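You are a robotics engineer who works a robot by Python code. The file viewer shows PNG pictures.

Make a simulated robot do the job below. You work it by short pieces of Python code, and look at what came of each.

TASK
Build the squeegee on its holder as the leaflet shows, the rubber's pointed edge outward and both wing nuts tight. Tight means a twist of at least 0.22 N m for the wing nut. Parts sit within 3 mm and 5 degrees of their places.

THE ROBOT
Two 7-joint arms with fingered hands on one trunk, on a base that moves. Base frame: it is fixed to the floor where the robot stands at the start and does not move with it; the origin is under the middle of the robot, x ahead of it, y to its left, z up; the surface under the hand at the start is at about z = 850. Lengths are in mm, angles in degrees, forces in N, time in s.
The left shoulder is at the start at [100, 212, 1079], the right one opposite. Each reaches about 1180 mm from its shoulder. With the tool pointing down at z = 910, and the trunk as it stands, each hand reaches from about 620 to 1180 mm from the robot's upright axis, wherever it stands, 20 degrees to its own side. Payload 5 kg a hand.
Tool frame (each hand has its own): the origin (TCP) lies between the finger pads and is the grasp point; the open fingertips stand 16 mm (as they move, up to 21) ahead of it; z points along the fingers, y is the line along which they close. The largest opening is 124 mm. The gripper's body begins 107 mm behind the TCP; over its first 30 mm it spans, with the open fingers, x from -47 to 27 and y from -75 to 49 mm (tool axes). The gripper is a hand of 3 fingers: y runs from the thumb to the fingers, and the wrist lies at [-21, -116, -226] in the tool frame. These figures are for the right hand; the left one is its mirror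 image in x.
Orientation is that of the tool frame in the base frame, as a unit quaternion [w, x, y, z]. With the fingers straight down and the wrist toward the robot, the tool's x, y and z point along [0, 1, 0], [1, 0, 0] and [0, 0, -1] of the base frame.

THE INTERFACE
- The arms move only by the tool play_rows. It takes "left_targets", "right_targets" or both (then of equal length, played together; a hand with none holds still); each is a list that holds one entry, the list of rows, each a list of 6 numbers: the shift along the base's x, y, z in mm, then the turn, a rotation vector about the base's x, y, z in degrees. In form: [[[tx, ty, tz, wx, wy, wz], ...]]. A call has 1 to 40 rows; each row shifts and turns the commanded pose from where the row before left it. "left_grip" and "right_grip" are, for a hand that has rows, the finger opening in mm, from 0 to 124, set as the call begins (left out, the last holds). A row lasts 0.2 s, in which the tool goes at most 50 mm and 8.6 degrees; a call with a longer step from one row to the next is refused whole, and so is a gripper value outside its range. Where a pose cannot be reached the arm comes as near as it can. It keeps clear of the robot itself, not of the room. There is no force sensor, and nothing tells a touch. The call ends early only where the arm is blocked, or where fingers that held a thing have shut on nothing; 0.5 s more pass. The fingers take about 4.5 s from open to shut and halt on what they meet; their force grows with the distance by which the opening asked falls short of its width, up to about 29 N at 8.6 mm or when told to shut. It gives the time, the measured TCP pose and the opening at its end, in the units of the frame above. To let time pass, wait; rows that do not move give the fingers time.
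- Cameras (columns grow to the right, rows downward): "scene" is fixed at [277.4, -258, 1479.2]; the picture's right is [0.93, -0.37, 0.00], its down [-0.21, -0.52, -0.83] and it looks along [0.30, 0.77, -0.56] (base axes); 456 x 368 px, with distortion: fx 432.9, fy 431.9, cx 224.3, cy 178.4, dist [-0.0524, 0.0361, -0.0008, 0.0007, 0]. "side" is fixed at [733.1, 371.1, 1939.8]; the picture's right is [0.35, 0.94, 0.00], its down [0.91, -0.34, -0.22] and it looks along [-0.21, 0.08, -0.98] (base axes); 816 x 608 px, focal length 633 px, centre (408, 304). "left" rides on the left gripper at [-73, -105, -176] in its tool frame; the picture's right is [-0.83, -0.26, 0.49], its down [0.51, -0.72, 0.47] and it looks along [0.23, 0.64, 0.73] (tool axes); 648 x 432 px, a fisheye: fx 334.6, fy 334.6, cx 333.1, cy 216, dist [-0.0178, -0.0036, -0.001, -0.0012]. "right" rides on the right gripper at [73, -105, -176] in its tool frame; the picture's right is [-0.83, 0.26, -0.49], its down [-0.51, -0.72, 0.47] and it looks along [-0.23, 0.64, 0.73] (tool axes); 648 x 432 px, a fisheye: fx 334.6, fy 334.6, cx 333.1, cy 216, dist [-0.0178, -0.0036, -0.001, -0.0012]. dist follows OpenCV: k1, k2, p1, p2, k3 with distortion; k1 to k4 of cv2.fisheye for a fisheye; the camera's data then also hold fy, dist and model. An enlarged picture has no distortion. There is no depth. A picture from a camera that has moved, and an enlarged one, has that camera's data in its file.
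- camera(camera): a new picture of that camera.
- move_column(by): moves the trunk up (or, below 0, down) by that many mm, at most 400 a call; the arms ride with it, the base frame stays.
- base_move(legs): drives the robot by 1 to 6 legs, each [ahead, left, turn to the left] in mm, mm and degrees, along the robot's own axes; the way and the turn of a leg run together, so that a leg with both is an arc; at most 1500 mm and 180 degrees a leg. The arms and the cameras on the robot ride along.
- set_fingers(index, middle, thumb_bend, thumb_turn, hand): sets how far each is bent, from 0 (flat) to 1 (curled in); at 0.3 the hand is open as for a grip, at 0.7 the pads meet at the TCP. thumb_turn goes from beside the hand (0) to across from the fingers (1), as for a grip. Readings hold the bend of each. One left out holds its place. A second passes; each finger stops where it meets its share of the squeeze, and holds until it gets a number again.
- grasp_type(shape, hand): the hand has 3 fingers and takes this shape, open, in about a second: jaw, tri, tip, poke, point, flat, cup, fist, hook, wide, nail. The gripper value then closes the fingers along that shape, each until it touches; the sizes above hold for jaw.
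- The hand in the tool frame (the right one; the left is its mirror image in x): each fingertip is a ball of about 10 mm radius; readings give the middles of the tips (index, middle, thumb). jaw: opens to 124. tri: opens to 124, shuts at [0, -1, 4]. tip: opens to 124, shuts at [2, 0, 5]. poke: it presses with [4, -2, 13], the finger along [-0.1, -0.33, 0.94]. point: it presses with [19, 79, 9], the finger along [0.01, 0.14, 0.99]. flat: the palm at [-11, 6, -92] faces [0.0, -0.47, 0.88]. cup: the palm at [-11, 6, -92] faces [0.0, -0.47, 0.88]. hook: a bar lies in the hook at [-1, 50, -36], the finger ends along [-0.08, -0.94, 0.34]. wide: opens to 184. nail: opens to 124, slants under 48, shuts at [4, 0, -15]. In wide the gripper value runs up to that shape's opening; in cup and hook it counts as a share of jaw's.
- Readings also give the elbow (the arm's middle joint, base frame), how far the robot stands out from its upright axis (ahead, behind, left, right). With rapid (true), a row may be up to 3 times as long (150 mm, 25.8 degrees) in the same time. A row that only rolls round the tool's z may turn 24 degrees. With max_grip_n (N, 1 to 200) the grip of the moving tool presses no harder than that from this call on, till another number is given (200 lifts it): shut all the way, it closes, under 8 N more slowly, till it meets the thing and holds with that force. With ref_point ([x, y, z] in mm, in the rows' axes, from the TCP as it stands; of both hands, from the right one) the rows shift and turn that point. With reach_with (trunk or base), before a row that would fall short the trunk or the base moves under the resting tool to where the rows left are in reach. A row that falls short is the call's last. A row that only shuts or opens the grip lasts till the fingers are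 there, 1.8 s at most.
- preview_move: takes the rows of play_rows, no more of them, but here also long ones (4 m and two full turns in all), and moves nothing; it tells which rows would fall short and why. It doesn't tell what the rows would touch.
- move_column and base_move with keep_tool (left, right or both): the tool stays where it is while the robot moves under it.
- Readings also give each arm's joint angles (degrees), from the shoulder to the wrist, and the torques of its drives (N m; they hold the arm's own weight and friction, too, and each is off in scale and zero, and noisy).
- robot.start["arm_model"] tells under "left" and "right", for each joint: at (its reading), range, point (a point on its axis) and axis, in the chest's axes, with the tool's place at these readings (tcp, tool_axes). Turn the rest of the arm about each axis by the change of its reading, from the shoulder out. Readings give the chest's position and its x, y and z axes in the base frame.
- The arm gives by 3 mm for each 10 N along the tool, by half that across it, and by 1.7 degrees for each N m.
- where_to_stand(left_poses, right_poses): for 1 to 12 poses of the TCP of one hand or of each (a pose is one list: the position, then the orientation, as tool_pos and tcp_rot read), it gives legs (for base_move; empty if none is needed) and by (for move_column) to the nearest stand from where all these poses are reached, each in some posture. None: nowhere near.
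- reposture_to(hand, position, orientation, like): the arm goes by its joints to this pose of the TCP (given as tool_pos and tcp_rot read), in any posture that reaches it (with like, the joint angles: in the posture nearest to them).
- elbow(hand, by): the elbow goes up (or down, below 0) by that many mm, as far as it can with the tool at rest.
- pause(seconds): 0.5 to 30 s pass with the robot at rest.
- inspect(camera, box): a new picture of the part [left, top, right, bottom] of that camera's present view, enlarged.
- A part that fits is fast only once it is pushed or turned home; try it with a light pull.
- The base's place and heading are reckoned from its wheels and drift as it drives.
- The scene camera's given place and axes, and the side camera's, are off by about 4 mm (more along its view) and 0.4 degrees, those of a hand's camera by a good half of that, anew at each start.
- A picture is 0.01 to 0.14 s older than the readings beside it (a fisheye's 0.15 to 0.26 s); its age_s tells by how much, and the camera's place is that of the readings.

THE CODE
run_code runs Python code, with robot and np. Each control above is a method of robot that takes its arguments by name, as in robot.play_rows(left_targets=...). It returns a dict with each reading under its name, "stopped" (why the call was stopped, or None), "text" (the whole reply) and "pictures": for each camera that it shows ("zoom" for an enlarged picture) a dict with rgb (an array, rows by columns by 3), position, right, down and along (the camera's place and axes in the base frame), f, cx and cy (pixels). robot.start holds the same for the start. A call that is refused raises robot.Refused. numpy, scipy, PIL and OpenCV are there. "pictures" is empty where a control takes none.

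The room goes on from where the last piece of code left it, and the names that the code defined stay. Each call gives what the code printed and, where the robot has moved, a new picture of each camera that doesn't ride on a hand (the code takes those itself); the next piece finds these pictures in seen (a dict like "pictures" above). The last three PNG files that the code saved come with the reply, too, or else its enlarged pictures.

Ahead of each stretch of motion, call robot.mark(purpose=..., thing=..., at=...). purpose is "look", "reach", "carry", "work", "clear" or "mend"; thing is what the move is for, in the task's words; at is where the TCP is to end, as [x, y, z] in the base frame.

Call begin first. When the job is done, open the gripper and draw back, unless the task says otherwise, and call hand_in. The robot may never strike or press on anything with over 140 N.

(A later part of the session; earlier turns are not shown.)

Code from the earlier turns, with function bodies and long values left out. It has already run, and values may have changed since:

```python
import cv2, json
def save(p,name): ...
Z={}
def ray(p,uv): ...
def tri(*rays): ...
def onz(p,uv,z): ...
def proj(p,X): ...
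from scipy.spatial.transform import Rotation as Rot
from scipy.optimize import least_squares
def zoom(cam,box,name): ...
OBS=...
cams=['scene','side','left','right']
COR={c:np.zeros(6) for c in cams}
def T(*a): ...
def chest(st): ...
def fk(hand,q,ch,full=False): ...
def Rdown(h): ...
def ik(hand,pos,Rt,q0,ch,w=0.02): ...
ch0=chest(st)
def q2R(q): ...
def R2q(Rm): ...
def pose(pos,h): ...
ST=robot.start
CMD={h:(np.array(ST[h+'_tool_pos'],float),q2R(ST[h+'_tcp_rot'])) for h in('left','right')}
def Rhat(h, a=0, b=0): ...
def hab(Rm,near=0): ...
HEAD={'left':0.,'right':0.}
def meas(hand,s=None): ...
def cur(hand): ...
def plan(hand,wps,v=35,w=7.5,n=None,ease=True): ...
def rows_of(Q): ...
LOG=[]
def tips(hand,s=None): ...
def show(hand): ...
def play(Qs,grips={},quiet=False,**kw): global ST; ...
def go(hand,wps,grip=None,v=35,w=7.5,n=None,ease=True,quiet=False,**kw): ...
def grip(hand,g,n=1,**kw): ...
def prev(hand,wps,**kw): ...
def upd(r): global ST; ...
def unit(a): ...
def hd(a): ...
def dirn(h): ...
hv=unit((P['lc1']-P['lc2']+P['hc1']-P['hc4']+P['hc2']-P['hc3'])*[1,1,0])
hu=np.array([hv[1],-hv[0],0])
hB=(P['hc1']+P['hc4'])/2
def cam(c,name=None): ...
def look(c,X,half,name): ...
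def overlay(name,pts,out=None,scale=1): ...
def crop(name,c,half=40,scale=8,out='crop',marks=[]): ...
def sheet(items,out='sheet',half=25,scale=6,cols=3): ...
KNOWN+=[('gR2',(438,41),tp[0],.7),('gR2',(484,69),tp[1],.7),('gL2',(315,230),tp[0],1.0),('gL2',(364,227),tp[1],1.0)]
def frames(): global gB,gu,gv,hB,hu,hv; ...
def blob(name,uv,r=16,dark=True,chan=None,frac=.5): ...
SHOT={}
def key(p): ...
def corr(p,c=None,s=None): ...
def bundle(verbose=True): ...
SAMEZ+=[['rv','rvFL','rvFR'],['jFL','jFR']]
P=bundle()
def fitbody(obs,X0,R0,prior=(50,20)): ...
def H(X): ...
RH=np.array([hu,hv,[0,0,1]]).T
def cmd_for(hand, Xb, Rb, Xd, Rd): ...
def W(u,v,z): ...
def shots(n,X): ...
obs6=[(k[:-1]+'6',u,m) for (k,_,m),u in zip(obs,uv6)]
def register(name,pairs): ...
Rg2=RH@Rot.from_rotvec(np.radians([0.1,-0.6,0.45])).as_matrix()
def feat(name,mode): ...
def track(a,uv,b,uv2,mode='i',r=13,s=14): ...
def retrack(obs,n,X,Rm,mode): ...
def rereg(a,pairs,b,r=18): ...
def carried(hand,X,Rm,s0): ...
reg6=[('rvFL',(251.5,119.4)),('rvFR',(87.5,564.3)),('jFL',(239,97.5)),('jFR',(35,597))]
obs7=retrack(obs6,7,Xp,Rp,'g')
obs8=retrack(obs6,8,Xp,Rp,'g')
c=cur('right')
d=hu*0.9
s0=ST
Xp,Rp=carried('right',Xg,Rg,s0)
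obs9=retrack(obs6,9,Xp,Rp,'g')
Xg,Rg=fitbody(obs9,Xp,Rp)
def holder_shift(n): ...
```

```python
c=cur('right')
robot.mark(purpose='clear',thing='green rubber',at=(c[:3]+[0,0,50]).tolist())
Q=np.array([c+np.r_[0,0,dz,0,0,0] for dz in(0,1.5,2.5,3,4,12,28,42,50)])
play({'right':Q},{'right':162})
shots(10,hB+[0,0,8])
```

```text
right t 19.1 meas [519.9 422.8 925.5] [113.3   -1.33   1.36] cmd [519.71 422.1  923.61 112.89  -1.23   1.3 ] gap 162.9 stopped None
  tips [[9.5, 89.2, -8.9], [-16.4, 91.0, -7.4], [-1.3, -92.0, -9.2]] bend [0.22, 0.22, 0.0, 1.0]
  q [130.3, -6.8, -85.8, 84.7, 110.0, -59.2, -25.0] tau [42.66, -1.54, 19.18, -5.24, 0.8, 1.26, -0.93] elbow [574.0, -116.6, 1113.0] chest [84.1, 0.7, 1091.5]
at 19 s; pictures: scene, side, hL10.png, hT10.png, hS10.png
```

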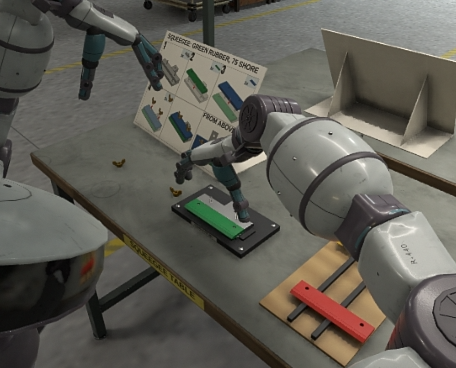

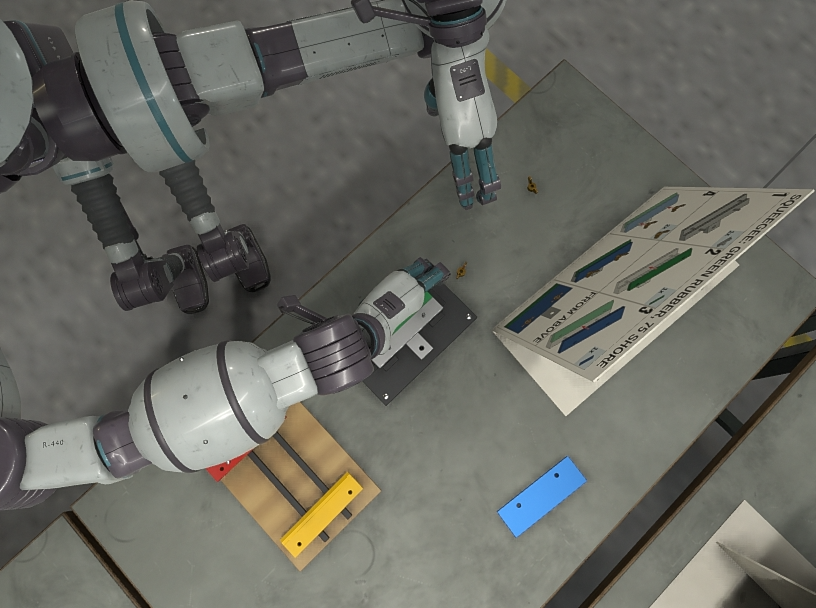

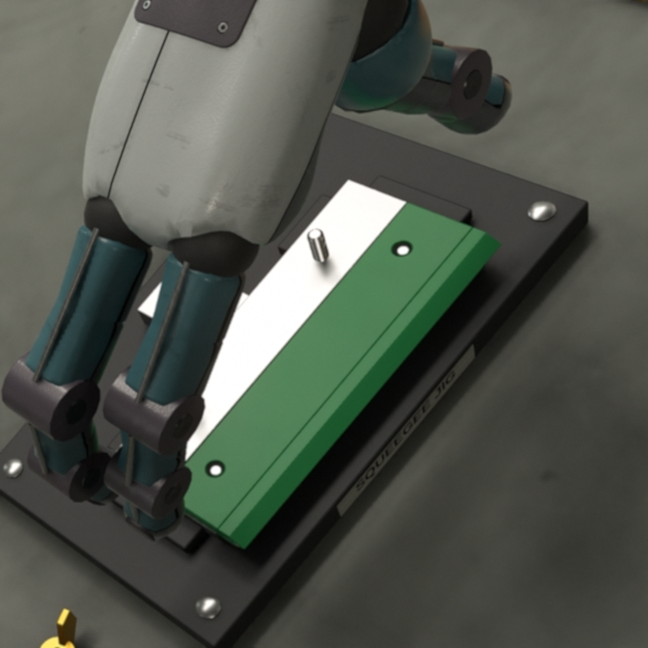

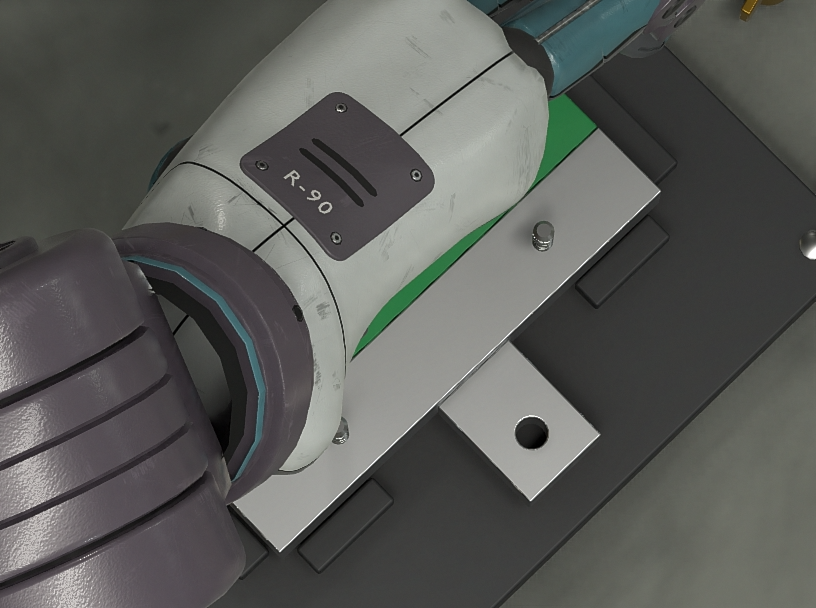

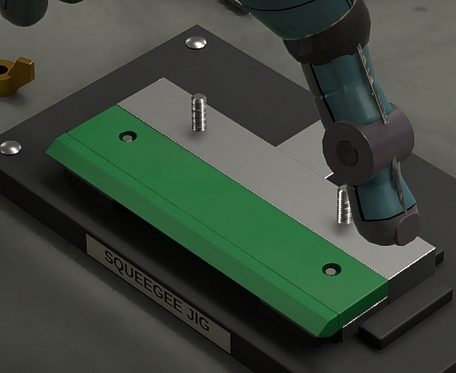

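```python
def sim(hand,Q,q0,ch):
    q=np.array(q0,float);out=[]
    for c in Q:
        q,e=ik(hand,c[:3],Rhat(*c[3:]),q,ch);out.append((q.copy(),e,fk(hand,q,ch,True)[2]))
    return out
# check the model on the moves made so far
a=LOG[4];b=LOG[5]
Qh=np.array([np.r_[np.array(a['right_tool_pos'])*(1-t)+np.array(b['right_tool_pos'])*t,-66.4+180*t,0,0] for t in np.linspace(0,1,26)])
o=sim('right',Qh,a['right_joint angles'],ch0);print(o[-1][0],o[-1][2][3],b['right_joint angles'],b['right_elbow'])
LF=[T('S0',(168,30),'T0',(814,189),'TL'),T('S0',(267,68),'T0',(596,381),'TR'),T('S0',(133,124),'T0',(665,187),'BL'),T('S0',(220,181),'T0',(494,329),'BR'),T('S0',(272,156),'T0',(567,415),'foot')]
LP=np.array([(LF[0]*s+LF[1]*(1-s))*t+(LF[2]*s+LF[3]*(1-s))*(1-t) for s in np.linspace(0,1,40) for t in np.linspace(0,1,30)]+[LF[3]+(LF[4]-LF[3])*t+(LF[2]-LF[3])*s for s in np.linspace(0,1,30) for t in np.linspace(0,1,15)])
def spheres(hand,c,pts,wide=True):
    Rm=Rhat(*c[3:]);sx=1 if hand=='right' else -1;y=100 if wide else 45
    loc=[((-4,y,-12),26),((-4,y-10,-55),32),((0,-y,-12),16),((0,-y*.8,-55),24),((-10,30,-100),38),((-12,-20,-120),45),((-15,-65,-160),48),((-21,-116,-226),65),((73,-105,-176),30),((40,-100,-190),25)]
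    S=[(c[:3]+Rm@(np.array(l)*[sx,1,1]),r) for l,r in loc]
    if pts is not None:
        S+=[(pts[3]*(1-t)+pts[5]*t,r) for t,r in[(0,75),(.2,65),(.4,60),(.6,72),(.75,72),(.9,55)]]+[(pts[3]*(1-t)+pts[1]*t,70) for t in(.25,.5)]
    return S
def report(hand,Q,o,wide=True,step=2):
    for i in list(range(0,len(Q)-1,step))+[len(Q)-1]:
        S=spheres(hand,Q[i],o[i][2],wide);d=[np.linalg.norm(LP-p,axis=1).min()-r for p,r in S]
        print(i,Q[i][:4].round(0),'q',o[i][0].round(0),'e %.1f'%o[i][1],'elb',o[i][2][3].round(0),'leaf %.0f'%min(d),int(np.argmin(d)))
bv=unit((P['bc1']-P['bc4']+P['bc2']-P['bc3'])*[1,1,0]);bu=np.array([bv[1],-bv[0],0]);bC=(P['bc1']+P['bc2']+P['bc3']+P['bc4'])/4
print(bC,hd(bv),[((P[n]-bC)@bu,(P[n]-bC)@bv) for n in('b1','b2','bc1','bc3')])
Q=prev('left',[[590,450,1090,35],[800,450,1010,78],[bC[0]+4,bC[1]-12,945,hd(bv)-3],[bC[0]+3,bC[1],890,hd(bv)]])
o=sim('left',Q,ST['left_joint angles'],ch0);report('left',Q,o)
```

```text
[126.26  -7.19 -84.67  85.55 103.57 -60.95 -23.98] [ 569.86 -117.17 1081.63] [128.1, -7.0, -86.3, 85.7, 105.8, -59.4, -24.6] [571.6, -118.0, 1094.9]
TL [ 600.89 1018.97 1116.42] [0.87, 0.87]
TR [ 737.34  628.18 1113.64] [0.02, 0.02]
BL [457.55 975.85 849.84] [0.09, 0.09]
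BR [596.04 579.13 854.25] [2.05, 2.05]
foot [774.31 639.77 853.48] [0.46, 0.46]
[879.94 548.37 858.47] 105.94925818363404 [(np.float64(-11.677483229338451), np.float64(40.009749141462095)), (np.float64(-11.69948966954823), np.float64(-39.65670626038926)), (np.float64(-24.592342321288065), np.float64(74.39966751063164)), (np.float64(24.61443737982186), np.float64(-74.45740764401114))]
22 rows: every row is in reach
left fingertips at the last pose, as now bent (base frame): [[872.0, 620.0, 885.0], [848.0, 613.0, 884.0], [902.0, 480.0, 887.0]]
0 [ 385.  565. 1141.    0.] q [  18.   73.   80.  123.   95. -115.   19.] e 0.0 elb [ 73. 679. 981.] leaf 217 0
2 [ 410.  543. 1136.    4.] q [  17.   75.   78.  126.   93. -112.   25.] e 0.0 elb [ 77. 683. 996.] leaf 199 0
4 [ 462.  502. 1125.   12.] q [  13.   81.   73.  129.   88. -107.   39.] e 0.0 elb [  93.  689. 1039.] leaf 164 0
6 [ 518.  468. 1111.   22.] q [   9.   89.   68.  129.   83. -102.   55.] e 0.0 elb [ 123.  690. 1096.] leaf 134 0
8 [ 580.  450. 1093.   33.] q [   4.   98.   64.  126.   78. -100.   70.] e 0.0 elb [ 166.  680. 1153.] leaf 101 0
10 [ 644.  450. 1073.   45.] q [ -2. 106.  61. 119.  74. -99.  83.] e 0.0 elb [ 217.  661. 1199.] leaf 71 0
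12 [ 707.  450. 1051.   57.] q [ -8. 115.  59. 111.  74. -99.  95.] e 0.0 elb [ 276.  630. 1233.] leaf 68 1
14 [ 769.  450. 1026.   71.] q [-14. 124.  58. 100.  75. -99. 106.] e 0.0 elb [ 340.  590. 1251.] leaf 81 1
16 [826. 461. 997.  85.] q [ -21.  132.   58.   86.   78. -101.  114.] e 0.0 elb [ 399.  546. 1249.] leaf 102 1
18 [869. 507. 972.  97.] q [ -26.  137.   57.   71.   80. -101.  116.] e 0.0 elb [ 438.  516. 1231.] leaf 115 1
20 [884. 543. 923. 105.] q [ -32.  139.   56.   62.   81. -100.  119.] e 0.0 elb [ 460.  504. 1201.] leaf 88 0
22 [883. 548. 890. 106.] q [-34. 139.  56.  62.  81. -98. 121.] e 0.0 elb [ 463.  506. 1186.] leaf 65 0
at 19 s; pictures: scene, side
```

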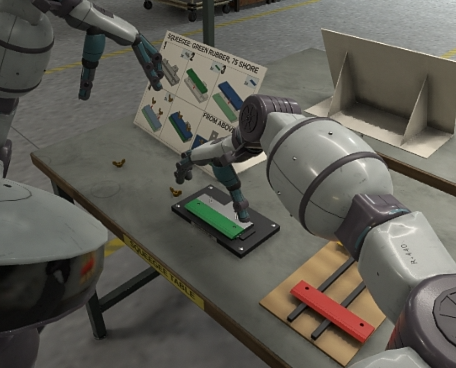

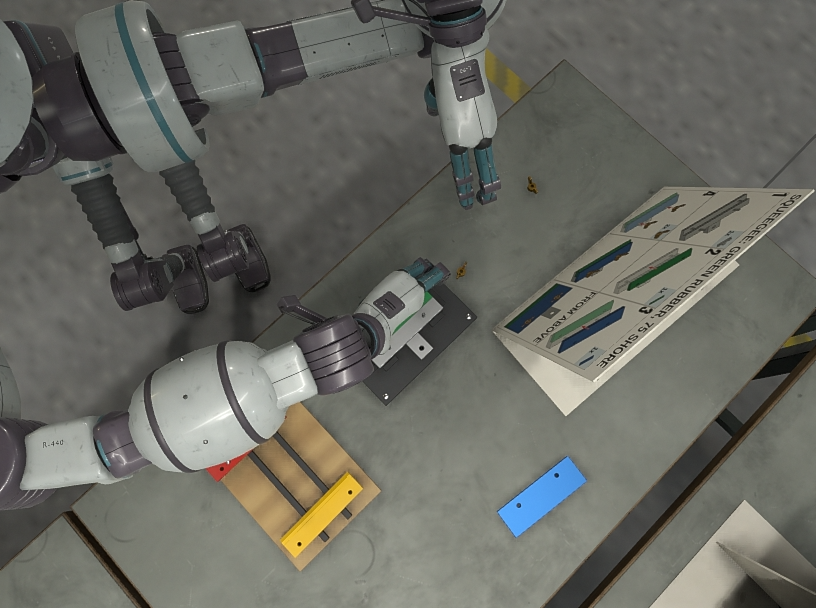

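```python
def campix(hand,c,X):
    p=dict(Z['R1']);sx=1 if hand=='right' else -1;Rm=Rhat(*c[3:])
    if hand=='right':a=[[-0.83,0.26,-0.49],[-0.51,-0.72,0.47],[-0.23,0.64,0.73]]
    else:a=[[-0.83,-0.26,0.49],[0.51,-0.72,0.47],[0.23,0.64,0.73]]
    p['position']=np.array(c[:3])+Rm@[73*sx,-105,-176];p['right'],p['down'],p['along']=[Rm@x for x in a]
    return proj(p,X).round(0).tolist(),p['position']
for h in(50,60,70,80):print(h,campix('right',[690,80,985,h],[hB,bC]))
Qr=prev('right',[[560,350,975,105],[690,80,985,55]]);orr=sim('right',Qr,ST['right_joint angles'],ch0);report('right',Qr,orr,step=4)
sv=(CMD['left'],HEAD['left'])
CMD['left']=(Q[-1][:3]-[0,0,30],Rhat(*Q[-1][3:]));HEAD['left']=106
Q2=plan('left',[[880,530,905,103],[800,430,935,65],[600,390,940,-30],[545,420,930,-62],[540,429,915,-66.5]])
o2=sim('left',Q2,o[-1][0],ch0);report('left',Q2,o2)
CMD['left'],HEAD['left']=sv
```

```text
50 ([[109.0, 59.0], [300.0, 48.0]], array([ 566.59,   46.49, 1161.  ]))
60 ([[154.0, 51.0], [340.0, 68.0]], array([ 574.28,   25.57, 1161.  ]))
70 ([[198.0, 50.0], [377.0, 91.0]], array([ 585.49,    6.3 , 1161.  ]))
80 ([[240.0, 56.0], [411.0, 118.0]], array([ 599.88,  -10.73, 1161.  ]))
14 rows: every row is in reach
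right fingertips at the last pose, as now bent (base frame): [[734.0, 159.0, 995.0], [755.0, 145.0, 994.0], [638.0, 4.0, 995.0]]
0 [520. 422. 924. 113.] q [130.  -7. -86.  85. 110. -59. -25.] e 0.0 elb [ 569. -120. 1114.] leaf 127 0
4 [560. 349. 975. 105.] q [135.   2. -85.  91. 109. -60. -18.] e 0.0 elb [ 573. -196. 1155.] leaf 159 0
8 [620. 231. 982.  86.] q [138.  17. -88. 101. 103. -56.  -2.] e 0.0 elb [ 557. -321. 1177.] leaf 245 0
12 [677. 110. 985.  62.] q [142.  31. -93. 109.  93. -55.  20.] e 0.0 elb [ 513. -426. 1197.] leaf 385 0
14 [690.  80. 985.  55.] q [144.  34. -94. 110.  90. -56.  26.] e 0.0 elb [ 501. -447. 1200.] leaf 426 0
0 [883. 548. 860. 106.] q [-36. 138.  56.  62.  81. -96. 122.] e 0.0 elb [ 466.  506. 1173.] leaf 54 0
2 [882. 538. 892. 105.] q [-34. 138.  56.  64.  81. -98. 121.] e 0.0 elb [ 461.  507. 1189.] leaf 68 0
4 [860. 490. 922.  92.] q [-28. 135.  56.  77.  78. -97. 118.] e 0.0 elb [ 433.  529. 1214.] leaf 97 0
6 [828. 451. 932.  78.] q [-25. 130.  57.  90.  74. -94. 113.] e 0.0 elb [ 400.  556. 1224.] leaf 120 0
8 [797. 429. 935.  63.] q [-22. 125.  57. 101.  70. -90. 106.] e 0.0 elb [ 365.  584. 1222.] leaf 139 0
10 [766. 418. 937.  49.] q [-19. 119.  56. 109.  67. -85.  95.] e 0.0 elb [ 325.  614. 1211.] leaf 147 4
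12 [734. 409. 938.  35.] q [-17. 113.  57. 115.  66. -79.  83.] e 0.0 elb [ 284.  640. 1193.] leaf 151 4
14 [703. 402. 939.  20.] q [-15. 107.  57. 120.  67. -73.  69.] e 0.0 elb [ 242.  660. 1169.] leaf 157 4
16 [672. 396. 939.   6.] q [-13. 101.  58. 123.  71. -68.  53.] e 0.0 elb [ 203.  675. 1142.] leaf 165 4
18 [642. 392. 940.  -9.] q [-12.  96.  58. 125.  78. -64.  35.] e 0.0 elb [ 170.  684. 1117.] leaf 170 5
20 [613. 390. 940. -23.] q [-12.  92.  59. 125.  88. -63.  15.] e 0.0 elb [ 144.  688. 1096.] leaf 175 5
22 [586. 392. 940. -38.] q [-11.  89.  60. 124.  99. -64.  -5.] e 0.0 elb [ 126.  690. 1080.] leaf 165 2
24 [560. 407. 936. -52.] q [-11.  86.  60. 122. 109. -68. -24.] e 0.0 elb [ 111.  690. 1066.] leaf 147 2
26 [542. 424. 925. -64.] q [-11.  85.  59. 119. 116. -73. -40.] e 0.0 elb [ 105.  690. 1060.] leaf 126 2
27 [540. 429. 915. -66.] q [-11.  85.  58. 118. 117. -73. -44.] e 0.0 elb [ 103.  690. 1058.] leaf 118 2
at 19 s; pictures: scene, side
```

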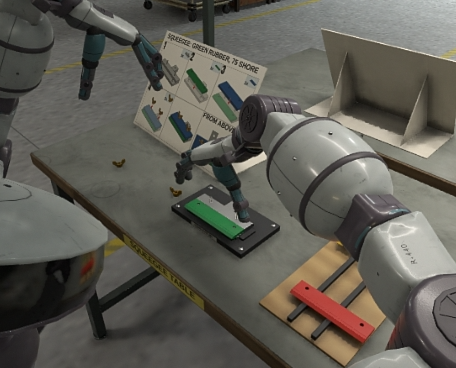

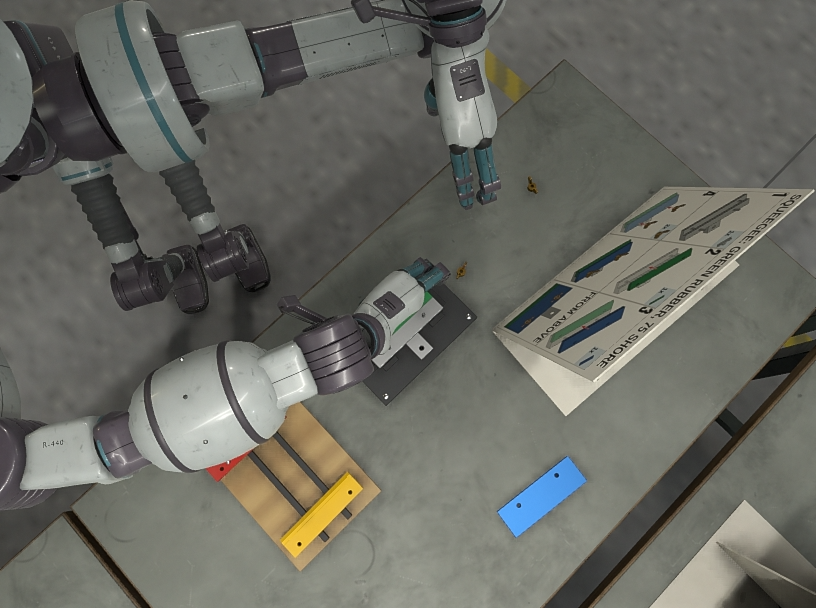

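```python
robot.mark(purpose='clear',thing='green rubber',at=[690,80,995])
go('right',[[560,350,975,106],[690,80,995,60]],v=42)
tb=bC-bu*(-2.0)+bv*1.5   # tool x is -bu; the fingers' middle lies at x=+4
Q=plan('left',[[590,445,1090,35],[800,445,1010,78],[tb[0]+2,tb[1]-12,940,hd(bv)-3],[tb[0],tb[1],878,hd(bv),-1.4]],v=38)
robot.mark(purpose='reach',thing='blue clamp plate',at=[float(tb[0]),float(tb[1]),858.])
upd(robot.grasp_type(shape='wide',hand='left'))
play({'left':Q},{'left':164})
look('left',bC,150,'bL2');look('right',bC,54,'bR2');look('scene',bC+[0,0,10],45,'bS2')
pts=[P[n] for n in['b1','b2','bc1','bc2','bc3','bc4']]
for n in['bL2','bR2','bS2']:
    overlay(n,pts+list(tips('left')));print(n,proj(corr(Z[n]),pts+list(tips('left'))).round(1).tolist())
```

```text
right t 22.0 meas [690.5  79.7 996.6] [60.2  -0.33  0.09] cmd [690.  80. 995.  60.   0.   0.] gap 162.9 stopped None
  tips [[9.5, 89.2, -8.9], [-16.4, 91.0, -7.4], [-1.3, -92.0, -9.2]] bend [0.22, 0.22, 0.0, 1.0]
  q [142.7, 33.8, -92.2, 108.6, 94.5, -56.2, 17.4] tau [44.11, -3.48, 18.92, -7.61, 0.06, 1.37, -0.88] elbow [499.7, -449.8, 1196.9] chest [83.5, 0.4, 1093.6]
left t 27.5 meas [883.3 551.  877. ] [105.76  -1.51   0.02] cmd [881.45 550.37 878.   105.95  -1.4   -0.  ] gap 164.1 stopped None
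  tips [[-8.9, 90.4, -9.2], [15.9, 92.4, -8.8], [-0.1, -93.5, -9.7]] bend [0.21, 0.21, 0.0, 1.0]
  q [-34.4, 139.1, 54.0, 62.5, 81.1, -97.4, 121.7] tau [46.67, 7.23, 12.17, -5.33, -1.44, -0.14, 0.24] elbow [465.4, 503.5, 1183.8] chest [85.0, -0.0, 1090.9]
bL2 [[270.0, 230.6], [317.4, 399.8], [234.6, 190.0], [315.0, 139.7], [445.0, 461.4], [313.9, 518.2], [254.9, 94.9], [213.5, 120.0], [374.1, 551.3]]
bR2 [[260.0, 276.2], [344.7, 427.2], [199.2, 208.8], [294.5, 229.8], [451.9, 503.2], [358.0, 494.5], [291.5, 129.4], [240.2, 113.2], [472.5, 484.3]]
bS2 [[155.5, 177.0], [269.4, 242.3], [92.6, 158.1], [155.4, 130.2], [369.2, 248.8], [305.5, 281.6], [124.1, 76.9], [89.3, 89.4], [379.3, 235.3]]
at 28 s; pictures: scene, side, bL2.png, bR2.png, bS2.png
```

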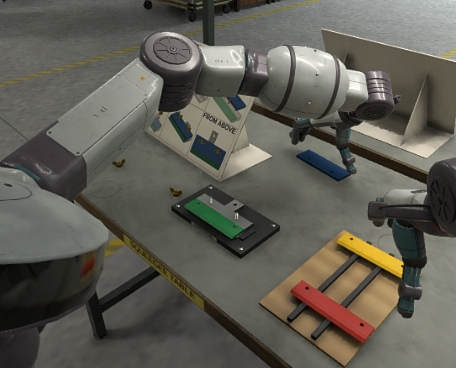

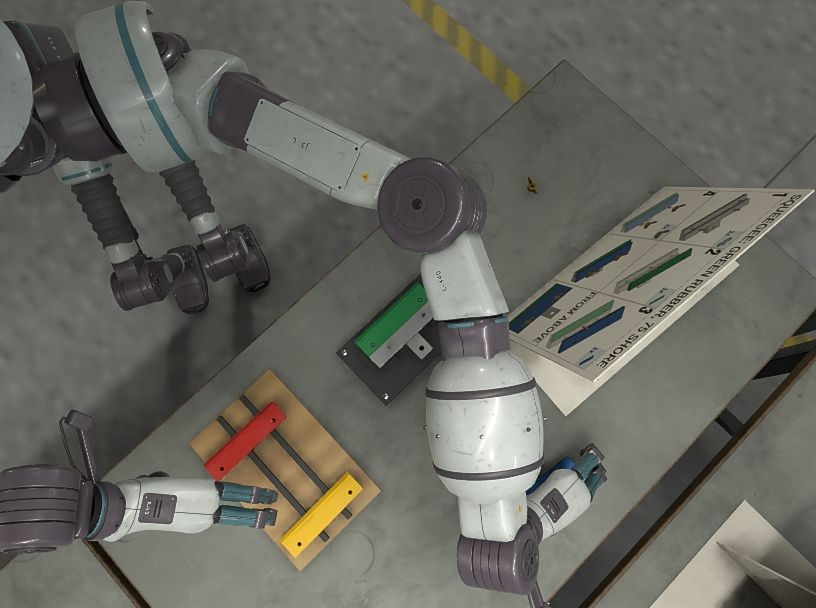

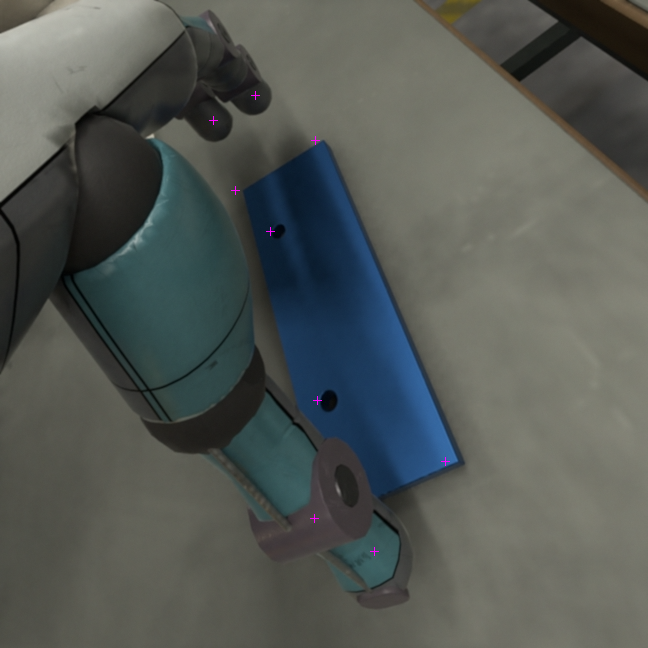

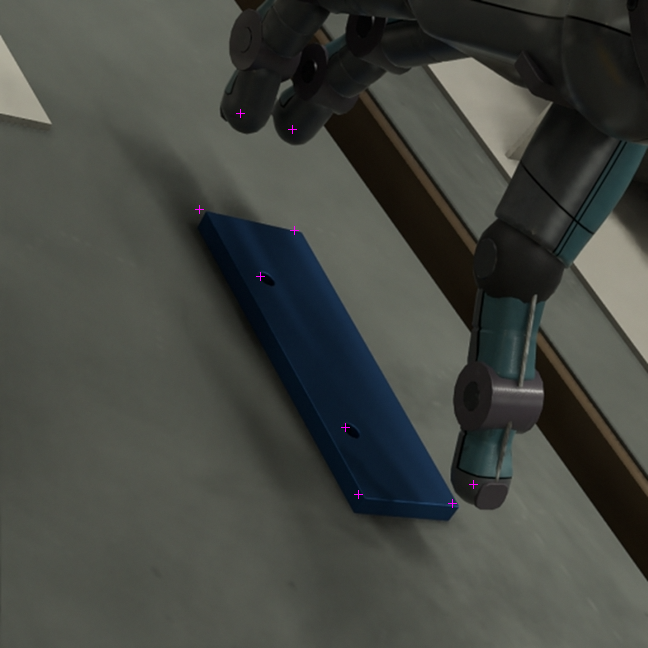

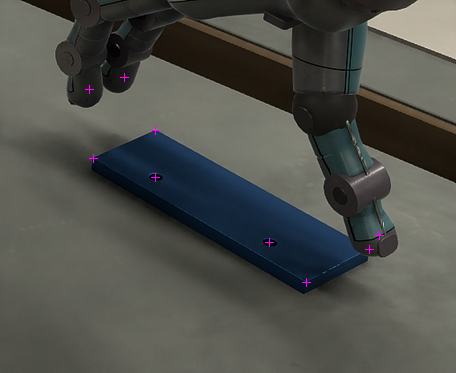

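```python
new=[('bL2','b1',(278.5,231)),('bL2','b2',(328.5,401)),('bL2','bc1',(243,190)),('bL2','bc2',(323.5,140)),('bL2','bc3',(459,461.5)),
('bR2','b1',(267,278.5)),('bR2','b2',(351.5,430.5)),('bR2','bc1',(207,211)),('bR2','bc2',(302,232)),('bR2','bc3',(459,506)),('bR2','bc4',(365,498)),('bR2','bb4',(355,513))]
tp=[('bL2',(253,96)),('bL2',(213,121)),('bR2',(299,120)),('bR2',(246,108)),('bS2',(119,77)),('bS2',(85,90)),('bR2',(480,477)),('bS2',(374,236))]
sheet([(k,uv) for k,n,uv in new],cols=4,half=16,scale=7)
sheet(tp,out='sheet2',cols=4,half=36,scale=3)
look('right',hB,60,'hR11')
print(proj(corr(Z['hR11']),[P[n] for n in['s1','s2','hh','hc2','hc3','rv','rvFL','rvFR']]))
```

```text
[[402.48 302.25]
 [476.01 437.72]
 [525.01 416.1 ]
 [405.39 287.72]
 [537.69 531.24]
 [476.5  296.79]
 [219.19 254.86]
 [392.23 605.9 ]]
at 28 s; pictures: sheet.png, sheet2.png, hR11.png
```

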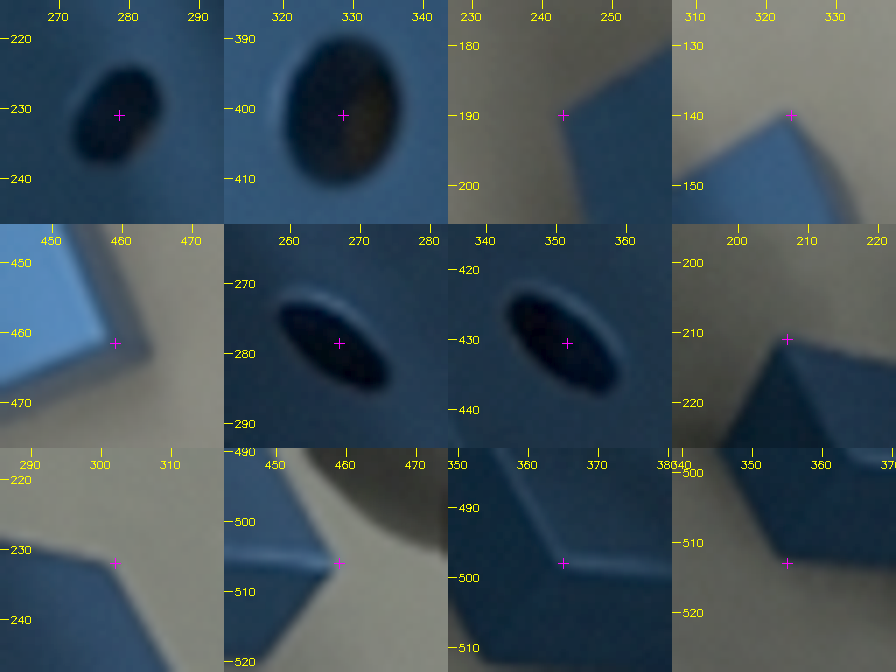

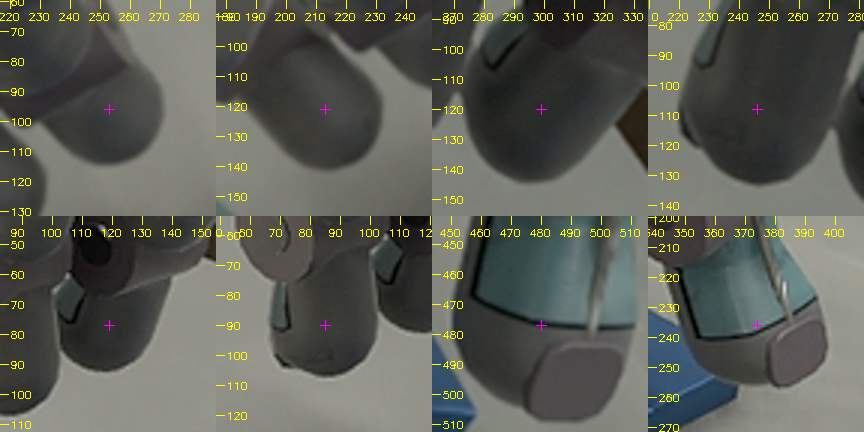

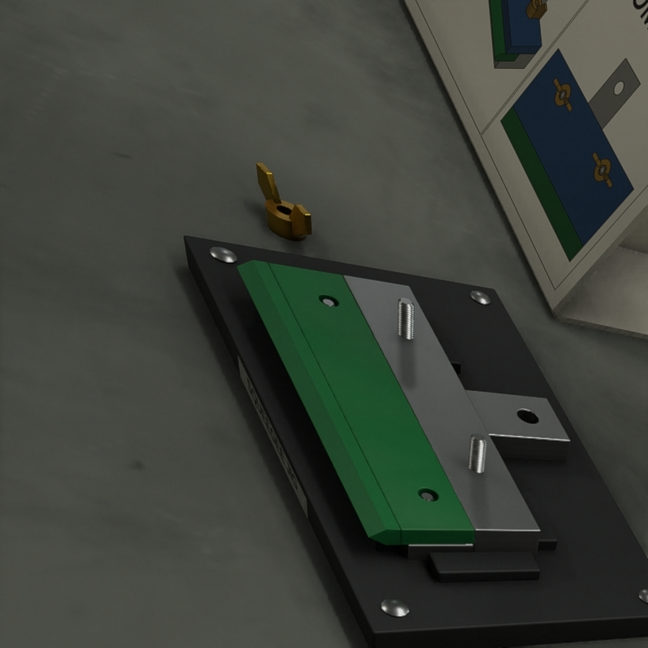

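```python
new=[('bL2','b1',(278.2,230.8)),('bL2','b2',(328.1,400.6)),('bL2','bc1',(242.5,190)),('bL2','bc2',(323,139.7)),('bL2','bc3',(458,461)),
('bR2','b1',(266.4,278.3)),('bR2','b2',(351.2,430)),('bR2','bc1',(205.8,210.8)),('bR2','bc2',(301,232)),('bR2','bc3',(458.5,506.3)),('bR2','bc4',(364.3,498)),('bR2','bb4',(354,512.7)),('bR2','bb1',(197,227)),
('hR11','rv',(480.5,297)),('hR11','rvFL',(223,255)),('hR11','rvFR',(395,607.5)),('hR11','jFL',(184,236)),('hR11','n2',(285,209))]
for k,n,uv in new:OBS[n][k]=uv
OBS['Li']={'bL2':(253.2,96),'bR2':(296,121),'bS2':(118,76.5)};OBS['Lm']={'bL2':(213,121.3),'bR2':(246.5,109),'bS2':(85,88)}
import inspect as _i
SELF=[('gR2',(438,41),KNOWN[0][2],.8),('gR2',(484,69),KNOWN[1][2],.8),('bL2',(253.2,96),tips('left')[0],.8),('bL2',(213,121.3),tips('left')[1],.8)]
KNOWN=[(k,uv,X,1.5) for k,uv,X,s in KNOWN[2:]]
def bundle(verbose=True):
    names=list(OBS)
    X0=np.array([tri(*[ray(corr(Z[k]),uv) for k,uv in OBS[n].items()])[0] for n in names])
    pics=sorted({k for n in names for k in OBS[n]}|{k[0] for k in KNOWN});keys=sorted({key(Z[k]) for k in pics}-{None})
    idx={k:[i for i,n in enumerate(names) if k in OBS[n]] for k in pics};uvs={k:np.array([OBS[names[i]][k] for i in idx[k]],float).reshape(-1,2) for k in pics}
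    ki={k:(keys.index(key(Z[k])) if key(Z[k]) else None) for k in pics};n0=24+6*len(keys)
    def res(x):
        C={c:x[6*i:6*i+6] for i,c in enumerate(cams)};S=x[24:n0].reshape(-1,6);XX=x[n0:].reshape(-1,3);X=dict(zip(names,XX))
        r=[];Q={k:corr(Z[k],C[Z[k]['cam']],np.zeros(6) if ki[k] is None else S[ki[k]]) for k in pics}
        for k in pics:
            if idx[k]:r+=list(((proj(Q[k],XX[idx[k]])-uvs[k])/0.8).ravel())
        for k,uv,Pk,s in KNOWN:
            o,d=ray(Q[k],uv); r+=list(np.cross(Pk-o,d)/s)
        for k,uv,Pk,s in SELF:
            o,d=ray(corr(Z[k],C[Z[k]['cam']],np.zeros(6)),uv); r+=list(np.cross(Pk-o,d)/s)
        for g in SAMEZ:
            zs=np.array([X[n][2] for n in g]);r+=list((zs-zs.mean())/0.15)
        for c in cams:
            r+=list(C[c]/(np.array([2.5,2.5,4,.25,.25,.25])*(1 if c in('scene','side') else .6)))
        r+=list((S/[.7,.7,.7,.1,.1,.1]).ravel())
        return np.array(r)
    s=least_squares(res,np.r_[np.concatenate([COR[c] for c in cams]),np.concatenate([SHOT.get(k,np.zeros(6)) for k in keys]),X0.ravel()],loss='soft_l1',f_scale=2,max_nfev=15)
    for i,c in enumerate(cams):COR[c]=s.x[6*i:6*i+6]
    for i,k in enumerate(keys):SHOT[k]=s.x[24+6*i:30+6*i]
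    P=dict(zip(names,s.x[n0:].reshape(-1,3)))
    print('rms',np.sqrt(np.mean(s.fun**2)),COR)
    if verbose:
        for k in keys:print(k[0],np.array(k[1:]),SHOT[k])
    return P
P=bundle();frames();RH=np.array([hu,hv,[0,0,1]]).T
bv=unit((P['bc1']-P['bc4']+P['bc2']-P['bc3'])*[1,1,0]);bu=np.array([bv[1],-bv[0],0]);bC=(P['bc1']+P['bc2']+P['bc3']+P['bc4'])/4
RB=np.array([bu,bv,[0,0,1]]).T
def B(X):return (np.atleast_2d(X)-bC*[1,1,0])@RB
print(hB,bC,hd(bv),P['bb1'],P['bb4']);print(B([P['Li'],P['Lm']]),B(tips('left')))
for k,r in(('bR2',24),('bS2',16.5),('bL2',19)):
    p=corr(Z[k]);print(k,r*((P['Lm']-p['position'])@p['along'])/p['f'])
print(B(T('bR2',(481,479),'bS2',(374,236),'thumb')))
```

```text
rms 0.6741215979785058 {'scene': array([ 1.63,  1.26, -0.9 , -0.26,  0.07, -0.08]), 'side': array([ 0.18,  0.37,  0.43,  0.07, -0.09,  0.14]), 'left': array([-1.54,  3.03, -3.06, -0.11,  0.15,  0.15]), 'right': array([-2.06, -1.51, -3.27, -0.11,  0.04,  0.18])}
left [ 280.7  492.3 1316.2] [ 0.11  0.15  0.02 -0.03  0.02  0.04]
left [ 280.9  492.2 1316.3] [-0.69  0.41 -0.22 -0.04 -0.01 -0.02]
left [ 982.6  465.9 1050.5] [-1.12  0.15 -0.11 -0.   -0.06  0.03]
right [ 493.3  297.3 1073.6] [-0.54  0.68 -0.2  -0.16  0.08  0.31]
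right [ 574.8   25.4 1172.8] [-0.39 -0.12  0.2  -0.02 -0.09 -0.15]
right [ 596.2  189.5 1264.3] [ 0.06  0.17  0.08  0.06 -0.06 -0.03]
right [ 728.3  302.3 1044.3] [-0.4  -0.55  0.56  0.04 -0.03  0.02]
right [ 728.6  300.7 1078. ] [-0.47  0.44  0.08 -0.03 -0.05 -0.02]
right [ 732.5  299.3 1090.5] [ 0.12 -0.79 -0.88  0.03  0.03  0.05]
[540.15 429.17 879.24] [881.68 548.63 856.98] 105.91676632511975 [837.65 613.97 849.38] [878.7  470.15 849.38]
[[  9.23  92.23 890.18]
 [-14.73  93.27 889.53]] [[ 11.36  91.93 888.57]
 [-13.43  94.01 888.23]
 [  2.05 -91.89 884.24]]
bR2 9.352304956122817
bS2 9.017158613308958
bL2 9.282177979663627
thumb [895.37 445.26 896.46] [1.33, 1.33]
[[ -15.19 -103.17  896.46]]
at 28 s; pictures: none, as the robot has not moved
```

```python
c=cur('left');t=c[:3]+bu*1.0;t[2]=855.5
robot.mark(purpose='reach',thing='blue clamp plate',at=t.tolist())
go('left',[[*t,c[3]+0.1,-1.0,0]],grip=155,v=8)
print(B(tips('left')))
look('left',bC,150,'bL3');look('right',bC,54,'bR3');look('scene',bC+[0,0,10],45,'bS3')
```

```text
left t 29.0 meas [882.9 552.6 855.2] [105.87  -1.05   0.08] cmd [882.41 550.64 855.5  106.05  -1.     0.  ] gap 155.9 stopped None
  tips [[-8.2, 86.0, -6.2], [15.8, 86.6, -5.1], [-0.8, -88.1, -8.1]] bend [0.24, 0.23, 0.0, 1.0]
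  q [-35.9, 139.1, 53.9, 62.3, 81.3, -96.0, 122.5] tau [45.97, 6.31, 12.04, -4.69, -1.39, -0.17, 0.24] elbow [471.0, 501.5, 1172.6] chest [85.0, 0.1, 1090.9]
[[ 10.54  89.35 862.97]
 [-13.46  89.99 861.91]
 [  3.   -84.75 861.68]]
at 29 s; pictures: scene, side, bL3.png, bR3.png, bS3.png
```

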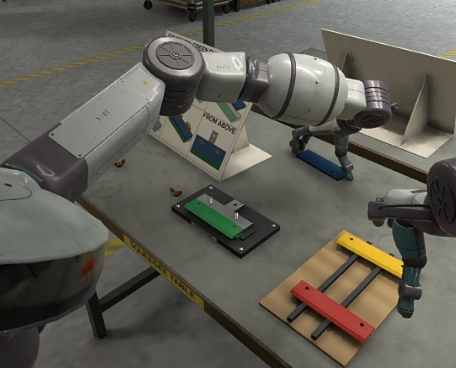

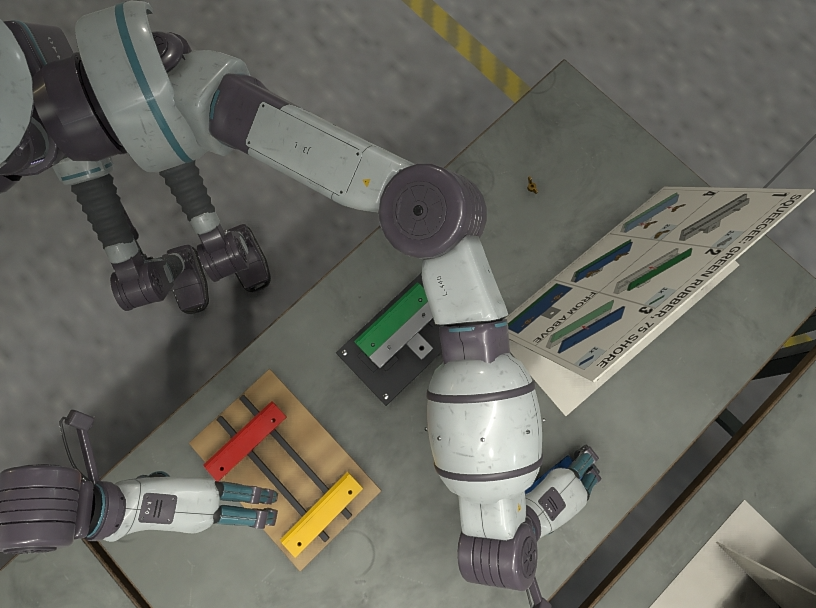

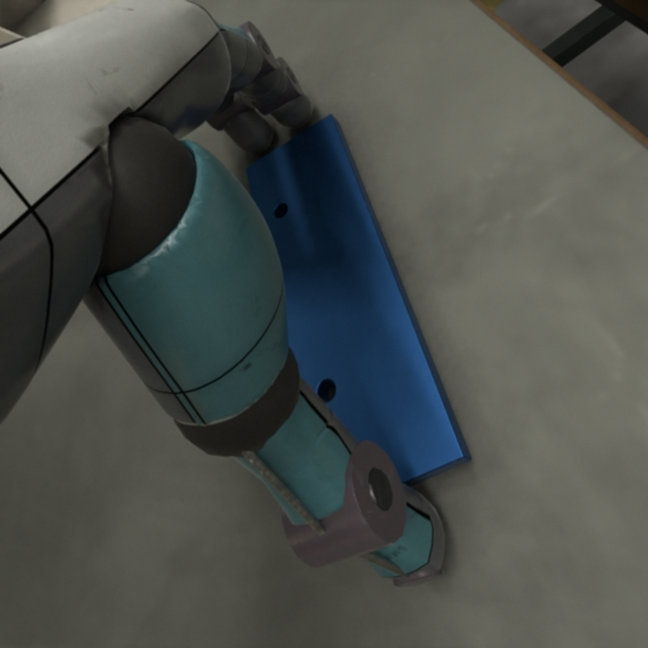

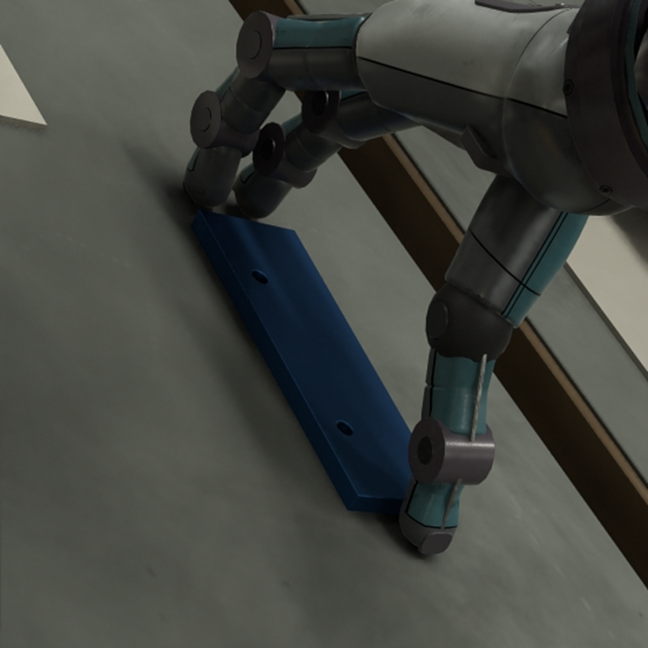

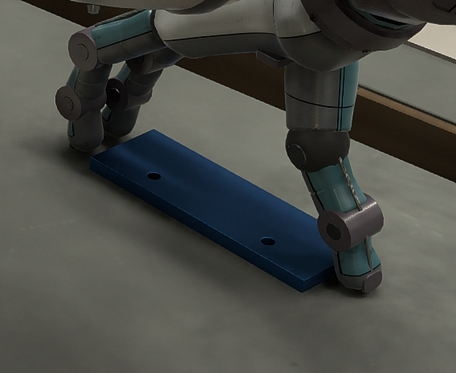

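```python
regb=[(n,OBS[n]['bL2']) for n in('b1','b2','bc2','bc3')]
register('bL3',[('b1',blob('bL3',(281,210),12)),('b2',blob('bL3',(327,390),15)),('bc2',(331,114)),('bc3',(464,457))])
rereg('bR2',[(n,OBS[n]['bR2']) for n in('b1','b2','bc4','bb4')],'bR3',r=14)
print(B(T('bL3',(296,110),'bR3',(257,194),'bS3',(118,120),'idx')),B(T('bL3',(257,135),'bR3',(207,186),'bS3',(85,136),'mid')))
c=cur('left');t=c+np.r_[-bv[:2]*2,-1.0,0,0,0]
play({'left':np.array([c,t,t,t,t,t,t,t])},{'left':135},max_grip_n=15)
print(B(tips('left')))
look('left',bC,150,'bL4');look('right',bC,54,'bR4');look('scene',bC+[0,0,10],45,'bS4')
```

```text
bL3 shot [ 0.12  0.32  0.59 -0.05  0.01 -0.04] res [ 0.23  0.16  0.69 -0.25 -0.51  0.4  -0.37 -0.03]
bR3 shot [-0.22  0.27  0.05 -0.08 -0.09 -0.03] res [ 0.01 -0.22 -0.36  0.07  0.    0.13  0.23  0.15]
idx [867.15 636.79 860.24] [1.38, 0.51, 1.88]
mid [843.63 631.71 858.2 ] [0.68, 0.93, 1.57]
[[ 10.21  88.77 860.24]] [[-13.8   90.33 858.2 ]]
left t 30.4 meas [882.3 548.3 857.2] [106.1   -1.51   0.02] cmd [882.96 548.72 854.5  106.05  -1.     0.  ] gap 146.4 stopped None
  tips [[-8.2, 81.4, -1.5], [16.5, 82.4, -1.6], [-0.7, -82.9, -3.3]] bend [0.27, 0.26, 0.02, 1.0]
  q [-35.9, 139.4, 53.8, 62.2, 81.3, -96.2, 122.7] tau [42.22, 5.41, 11.35, -4.36, -0.52, 0.2, 0.23] elbow [473.0, 501.8, 1176.5] chest [83.4, 0.2, 1092.2]
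[[  8.45  80.87 860.84]
 [-16.25  81.79 860.97]
 [  1.47 -83.44 858.32]]
at 30 s; pictures: scene, side, bL4.png, bR4.png, bS4.png
```

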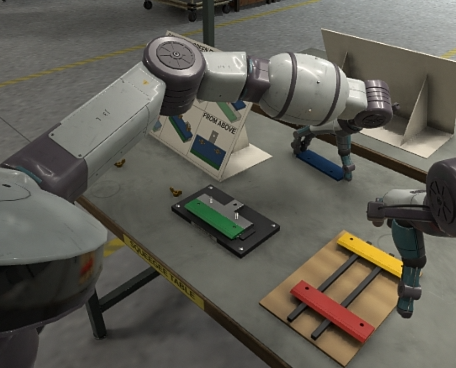

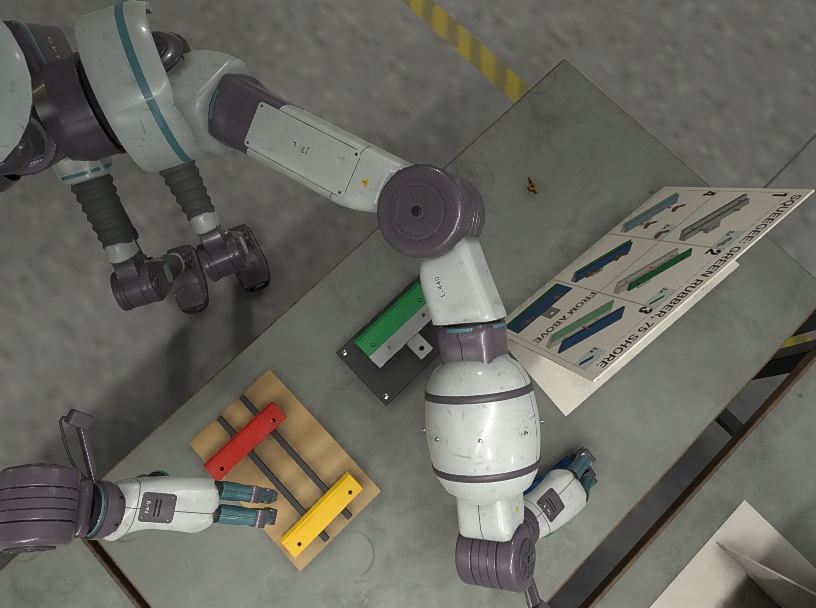

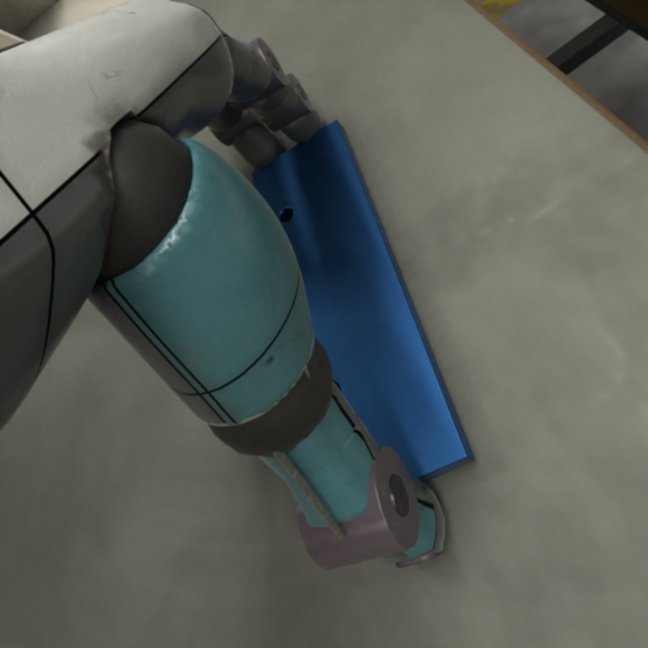

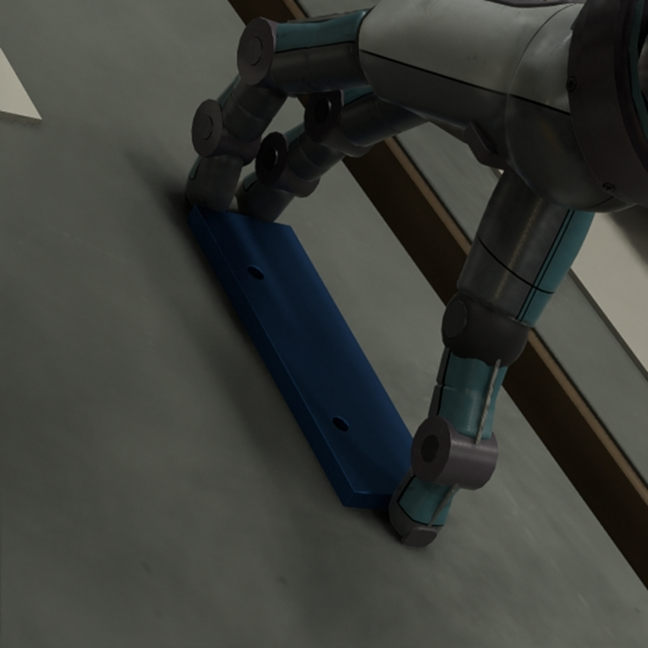

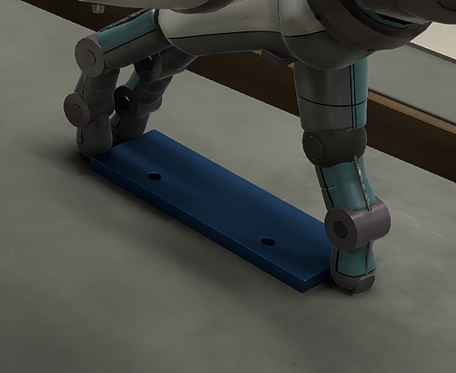

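```python
c=cur('left');sG=ST
robot.mark(purpose='carry',thing='blue clamp plate',at=[float(hB[0]),float(hB[1]),887.])
play({'left':np.array([c+np.r_[0,0,dz,0,0,0] for dz in(0,1.5,3,6,12,20,25)])})
print(B(tips('left')))
X=bC+[0,0,22]
look('left',X,150,'bL5');look('right',X,54,'bR5');look('scene',X+[0,0,10],45,'bS5')
```

```text
left t 32.1 meas [881.7 548.6 879.1] [105.98  -1.05   0.08] cmd [882.96 548.72 879.5  106.05  -1.     0.  ] gap 126.7 stopped None
  tips [[-7.8, 66.3, 4.7], [16.3, 77.7, 3.6], [-0.1, -75.1, -0.3]] bend [0.34, 0.27, 0.38, 0.97]
  q [-34.1, 139.2, 53.8, 62.5, 81.7, -97.4, 121.8] tau [46.49, 6.88, 12.59, -5.73, -1.43, -0.31, 0.21] elbow [469.5, 503.4, 1185.8] chest [85.0, -0.1, 1091.4]
[[  7.73  66.35 875.61]
 [-16.39  77.7  876.95]
 [  0.2  -75.13 878.02]]
at 32 s; pictures: scene, side, bL5.png, bR5.png, bS5.png
```

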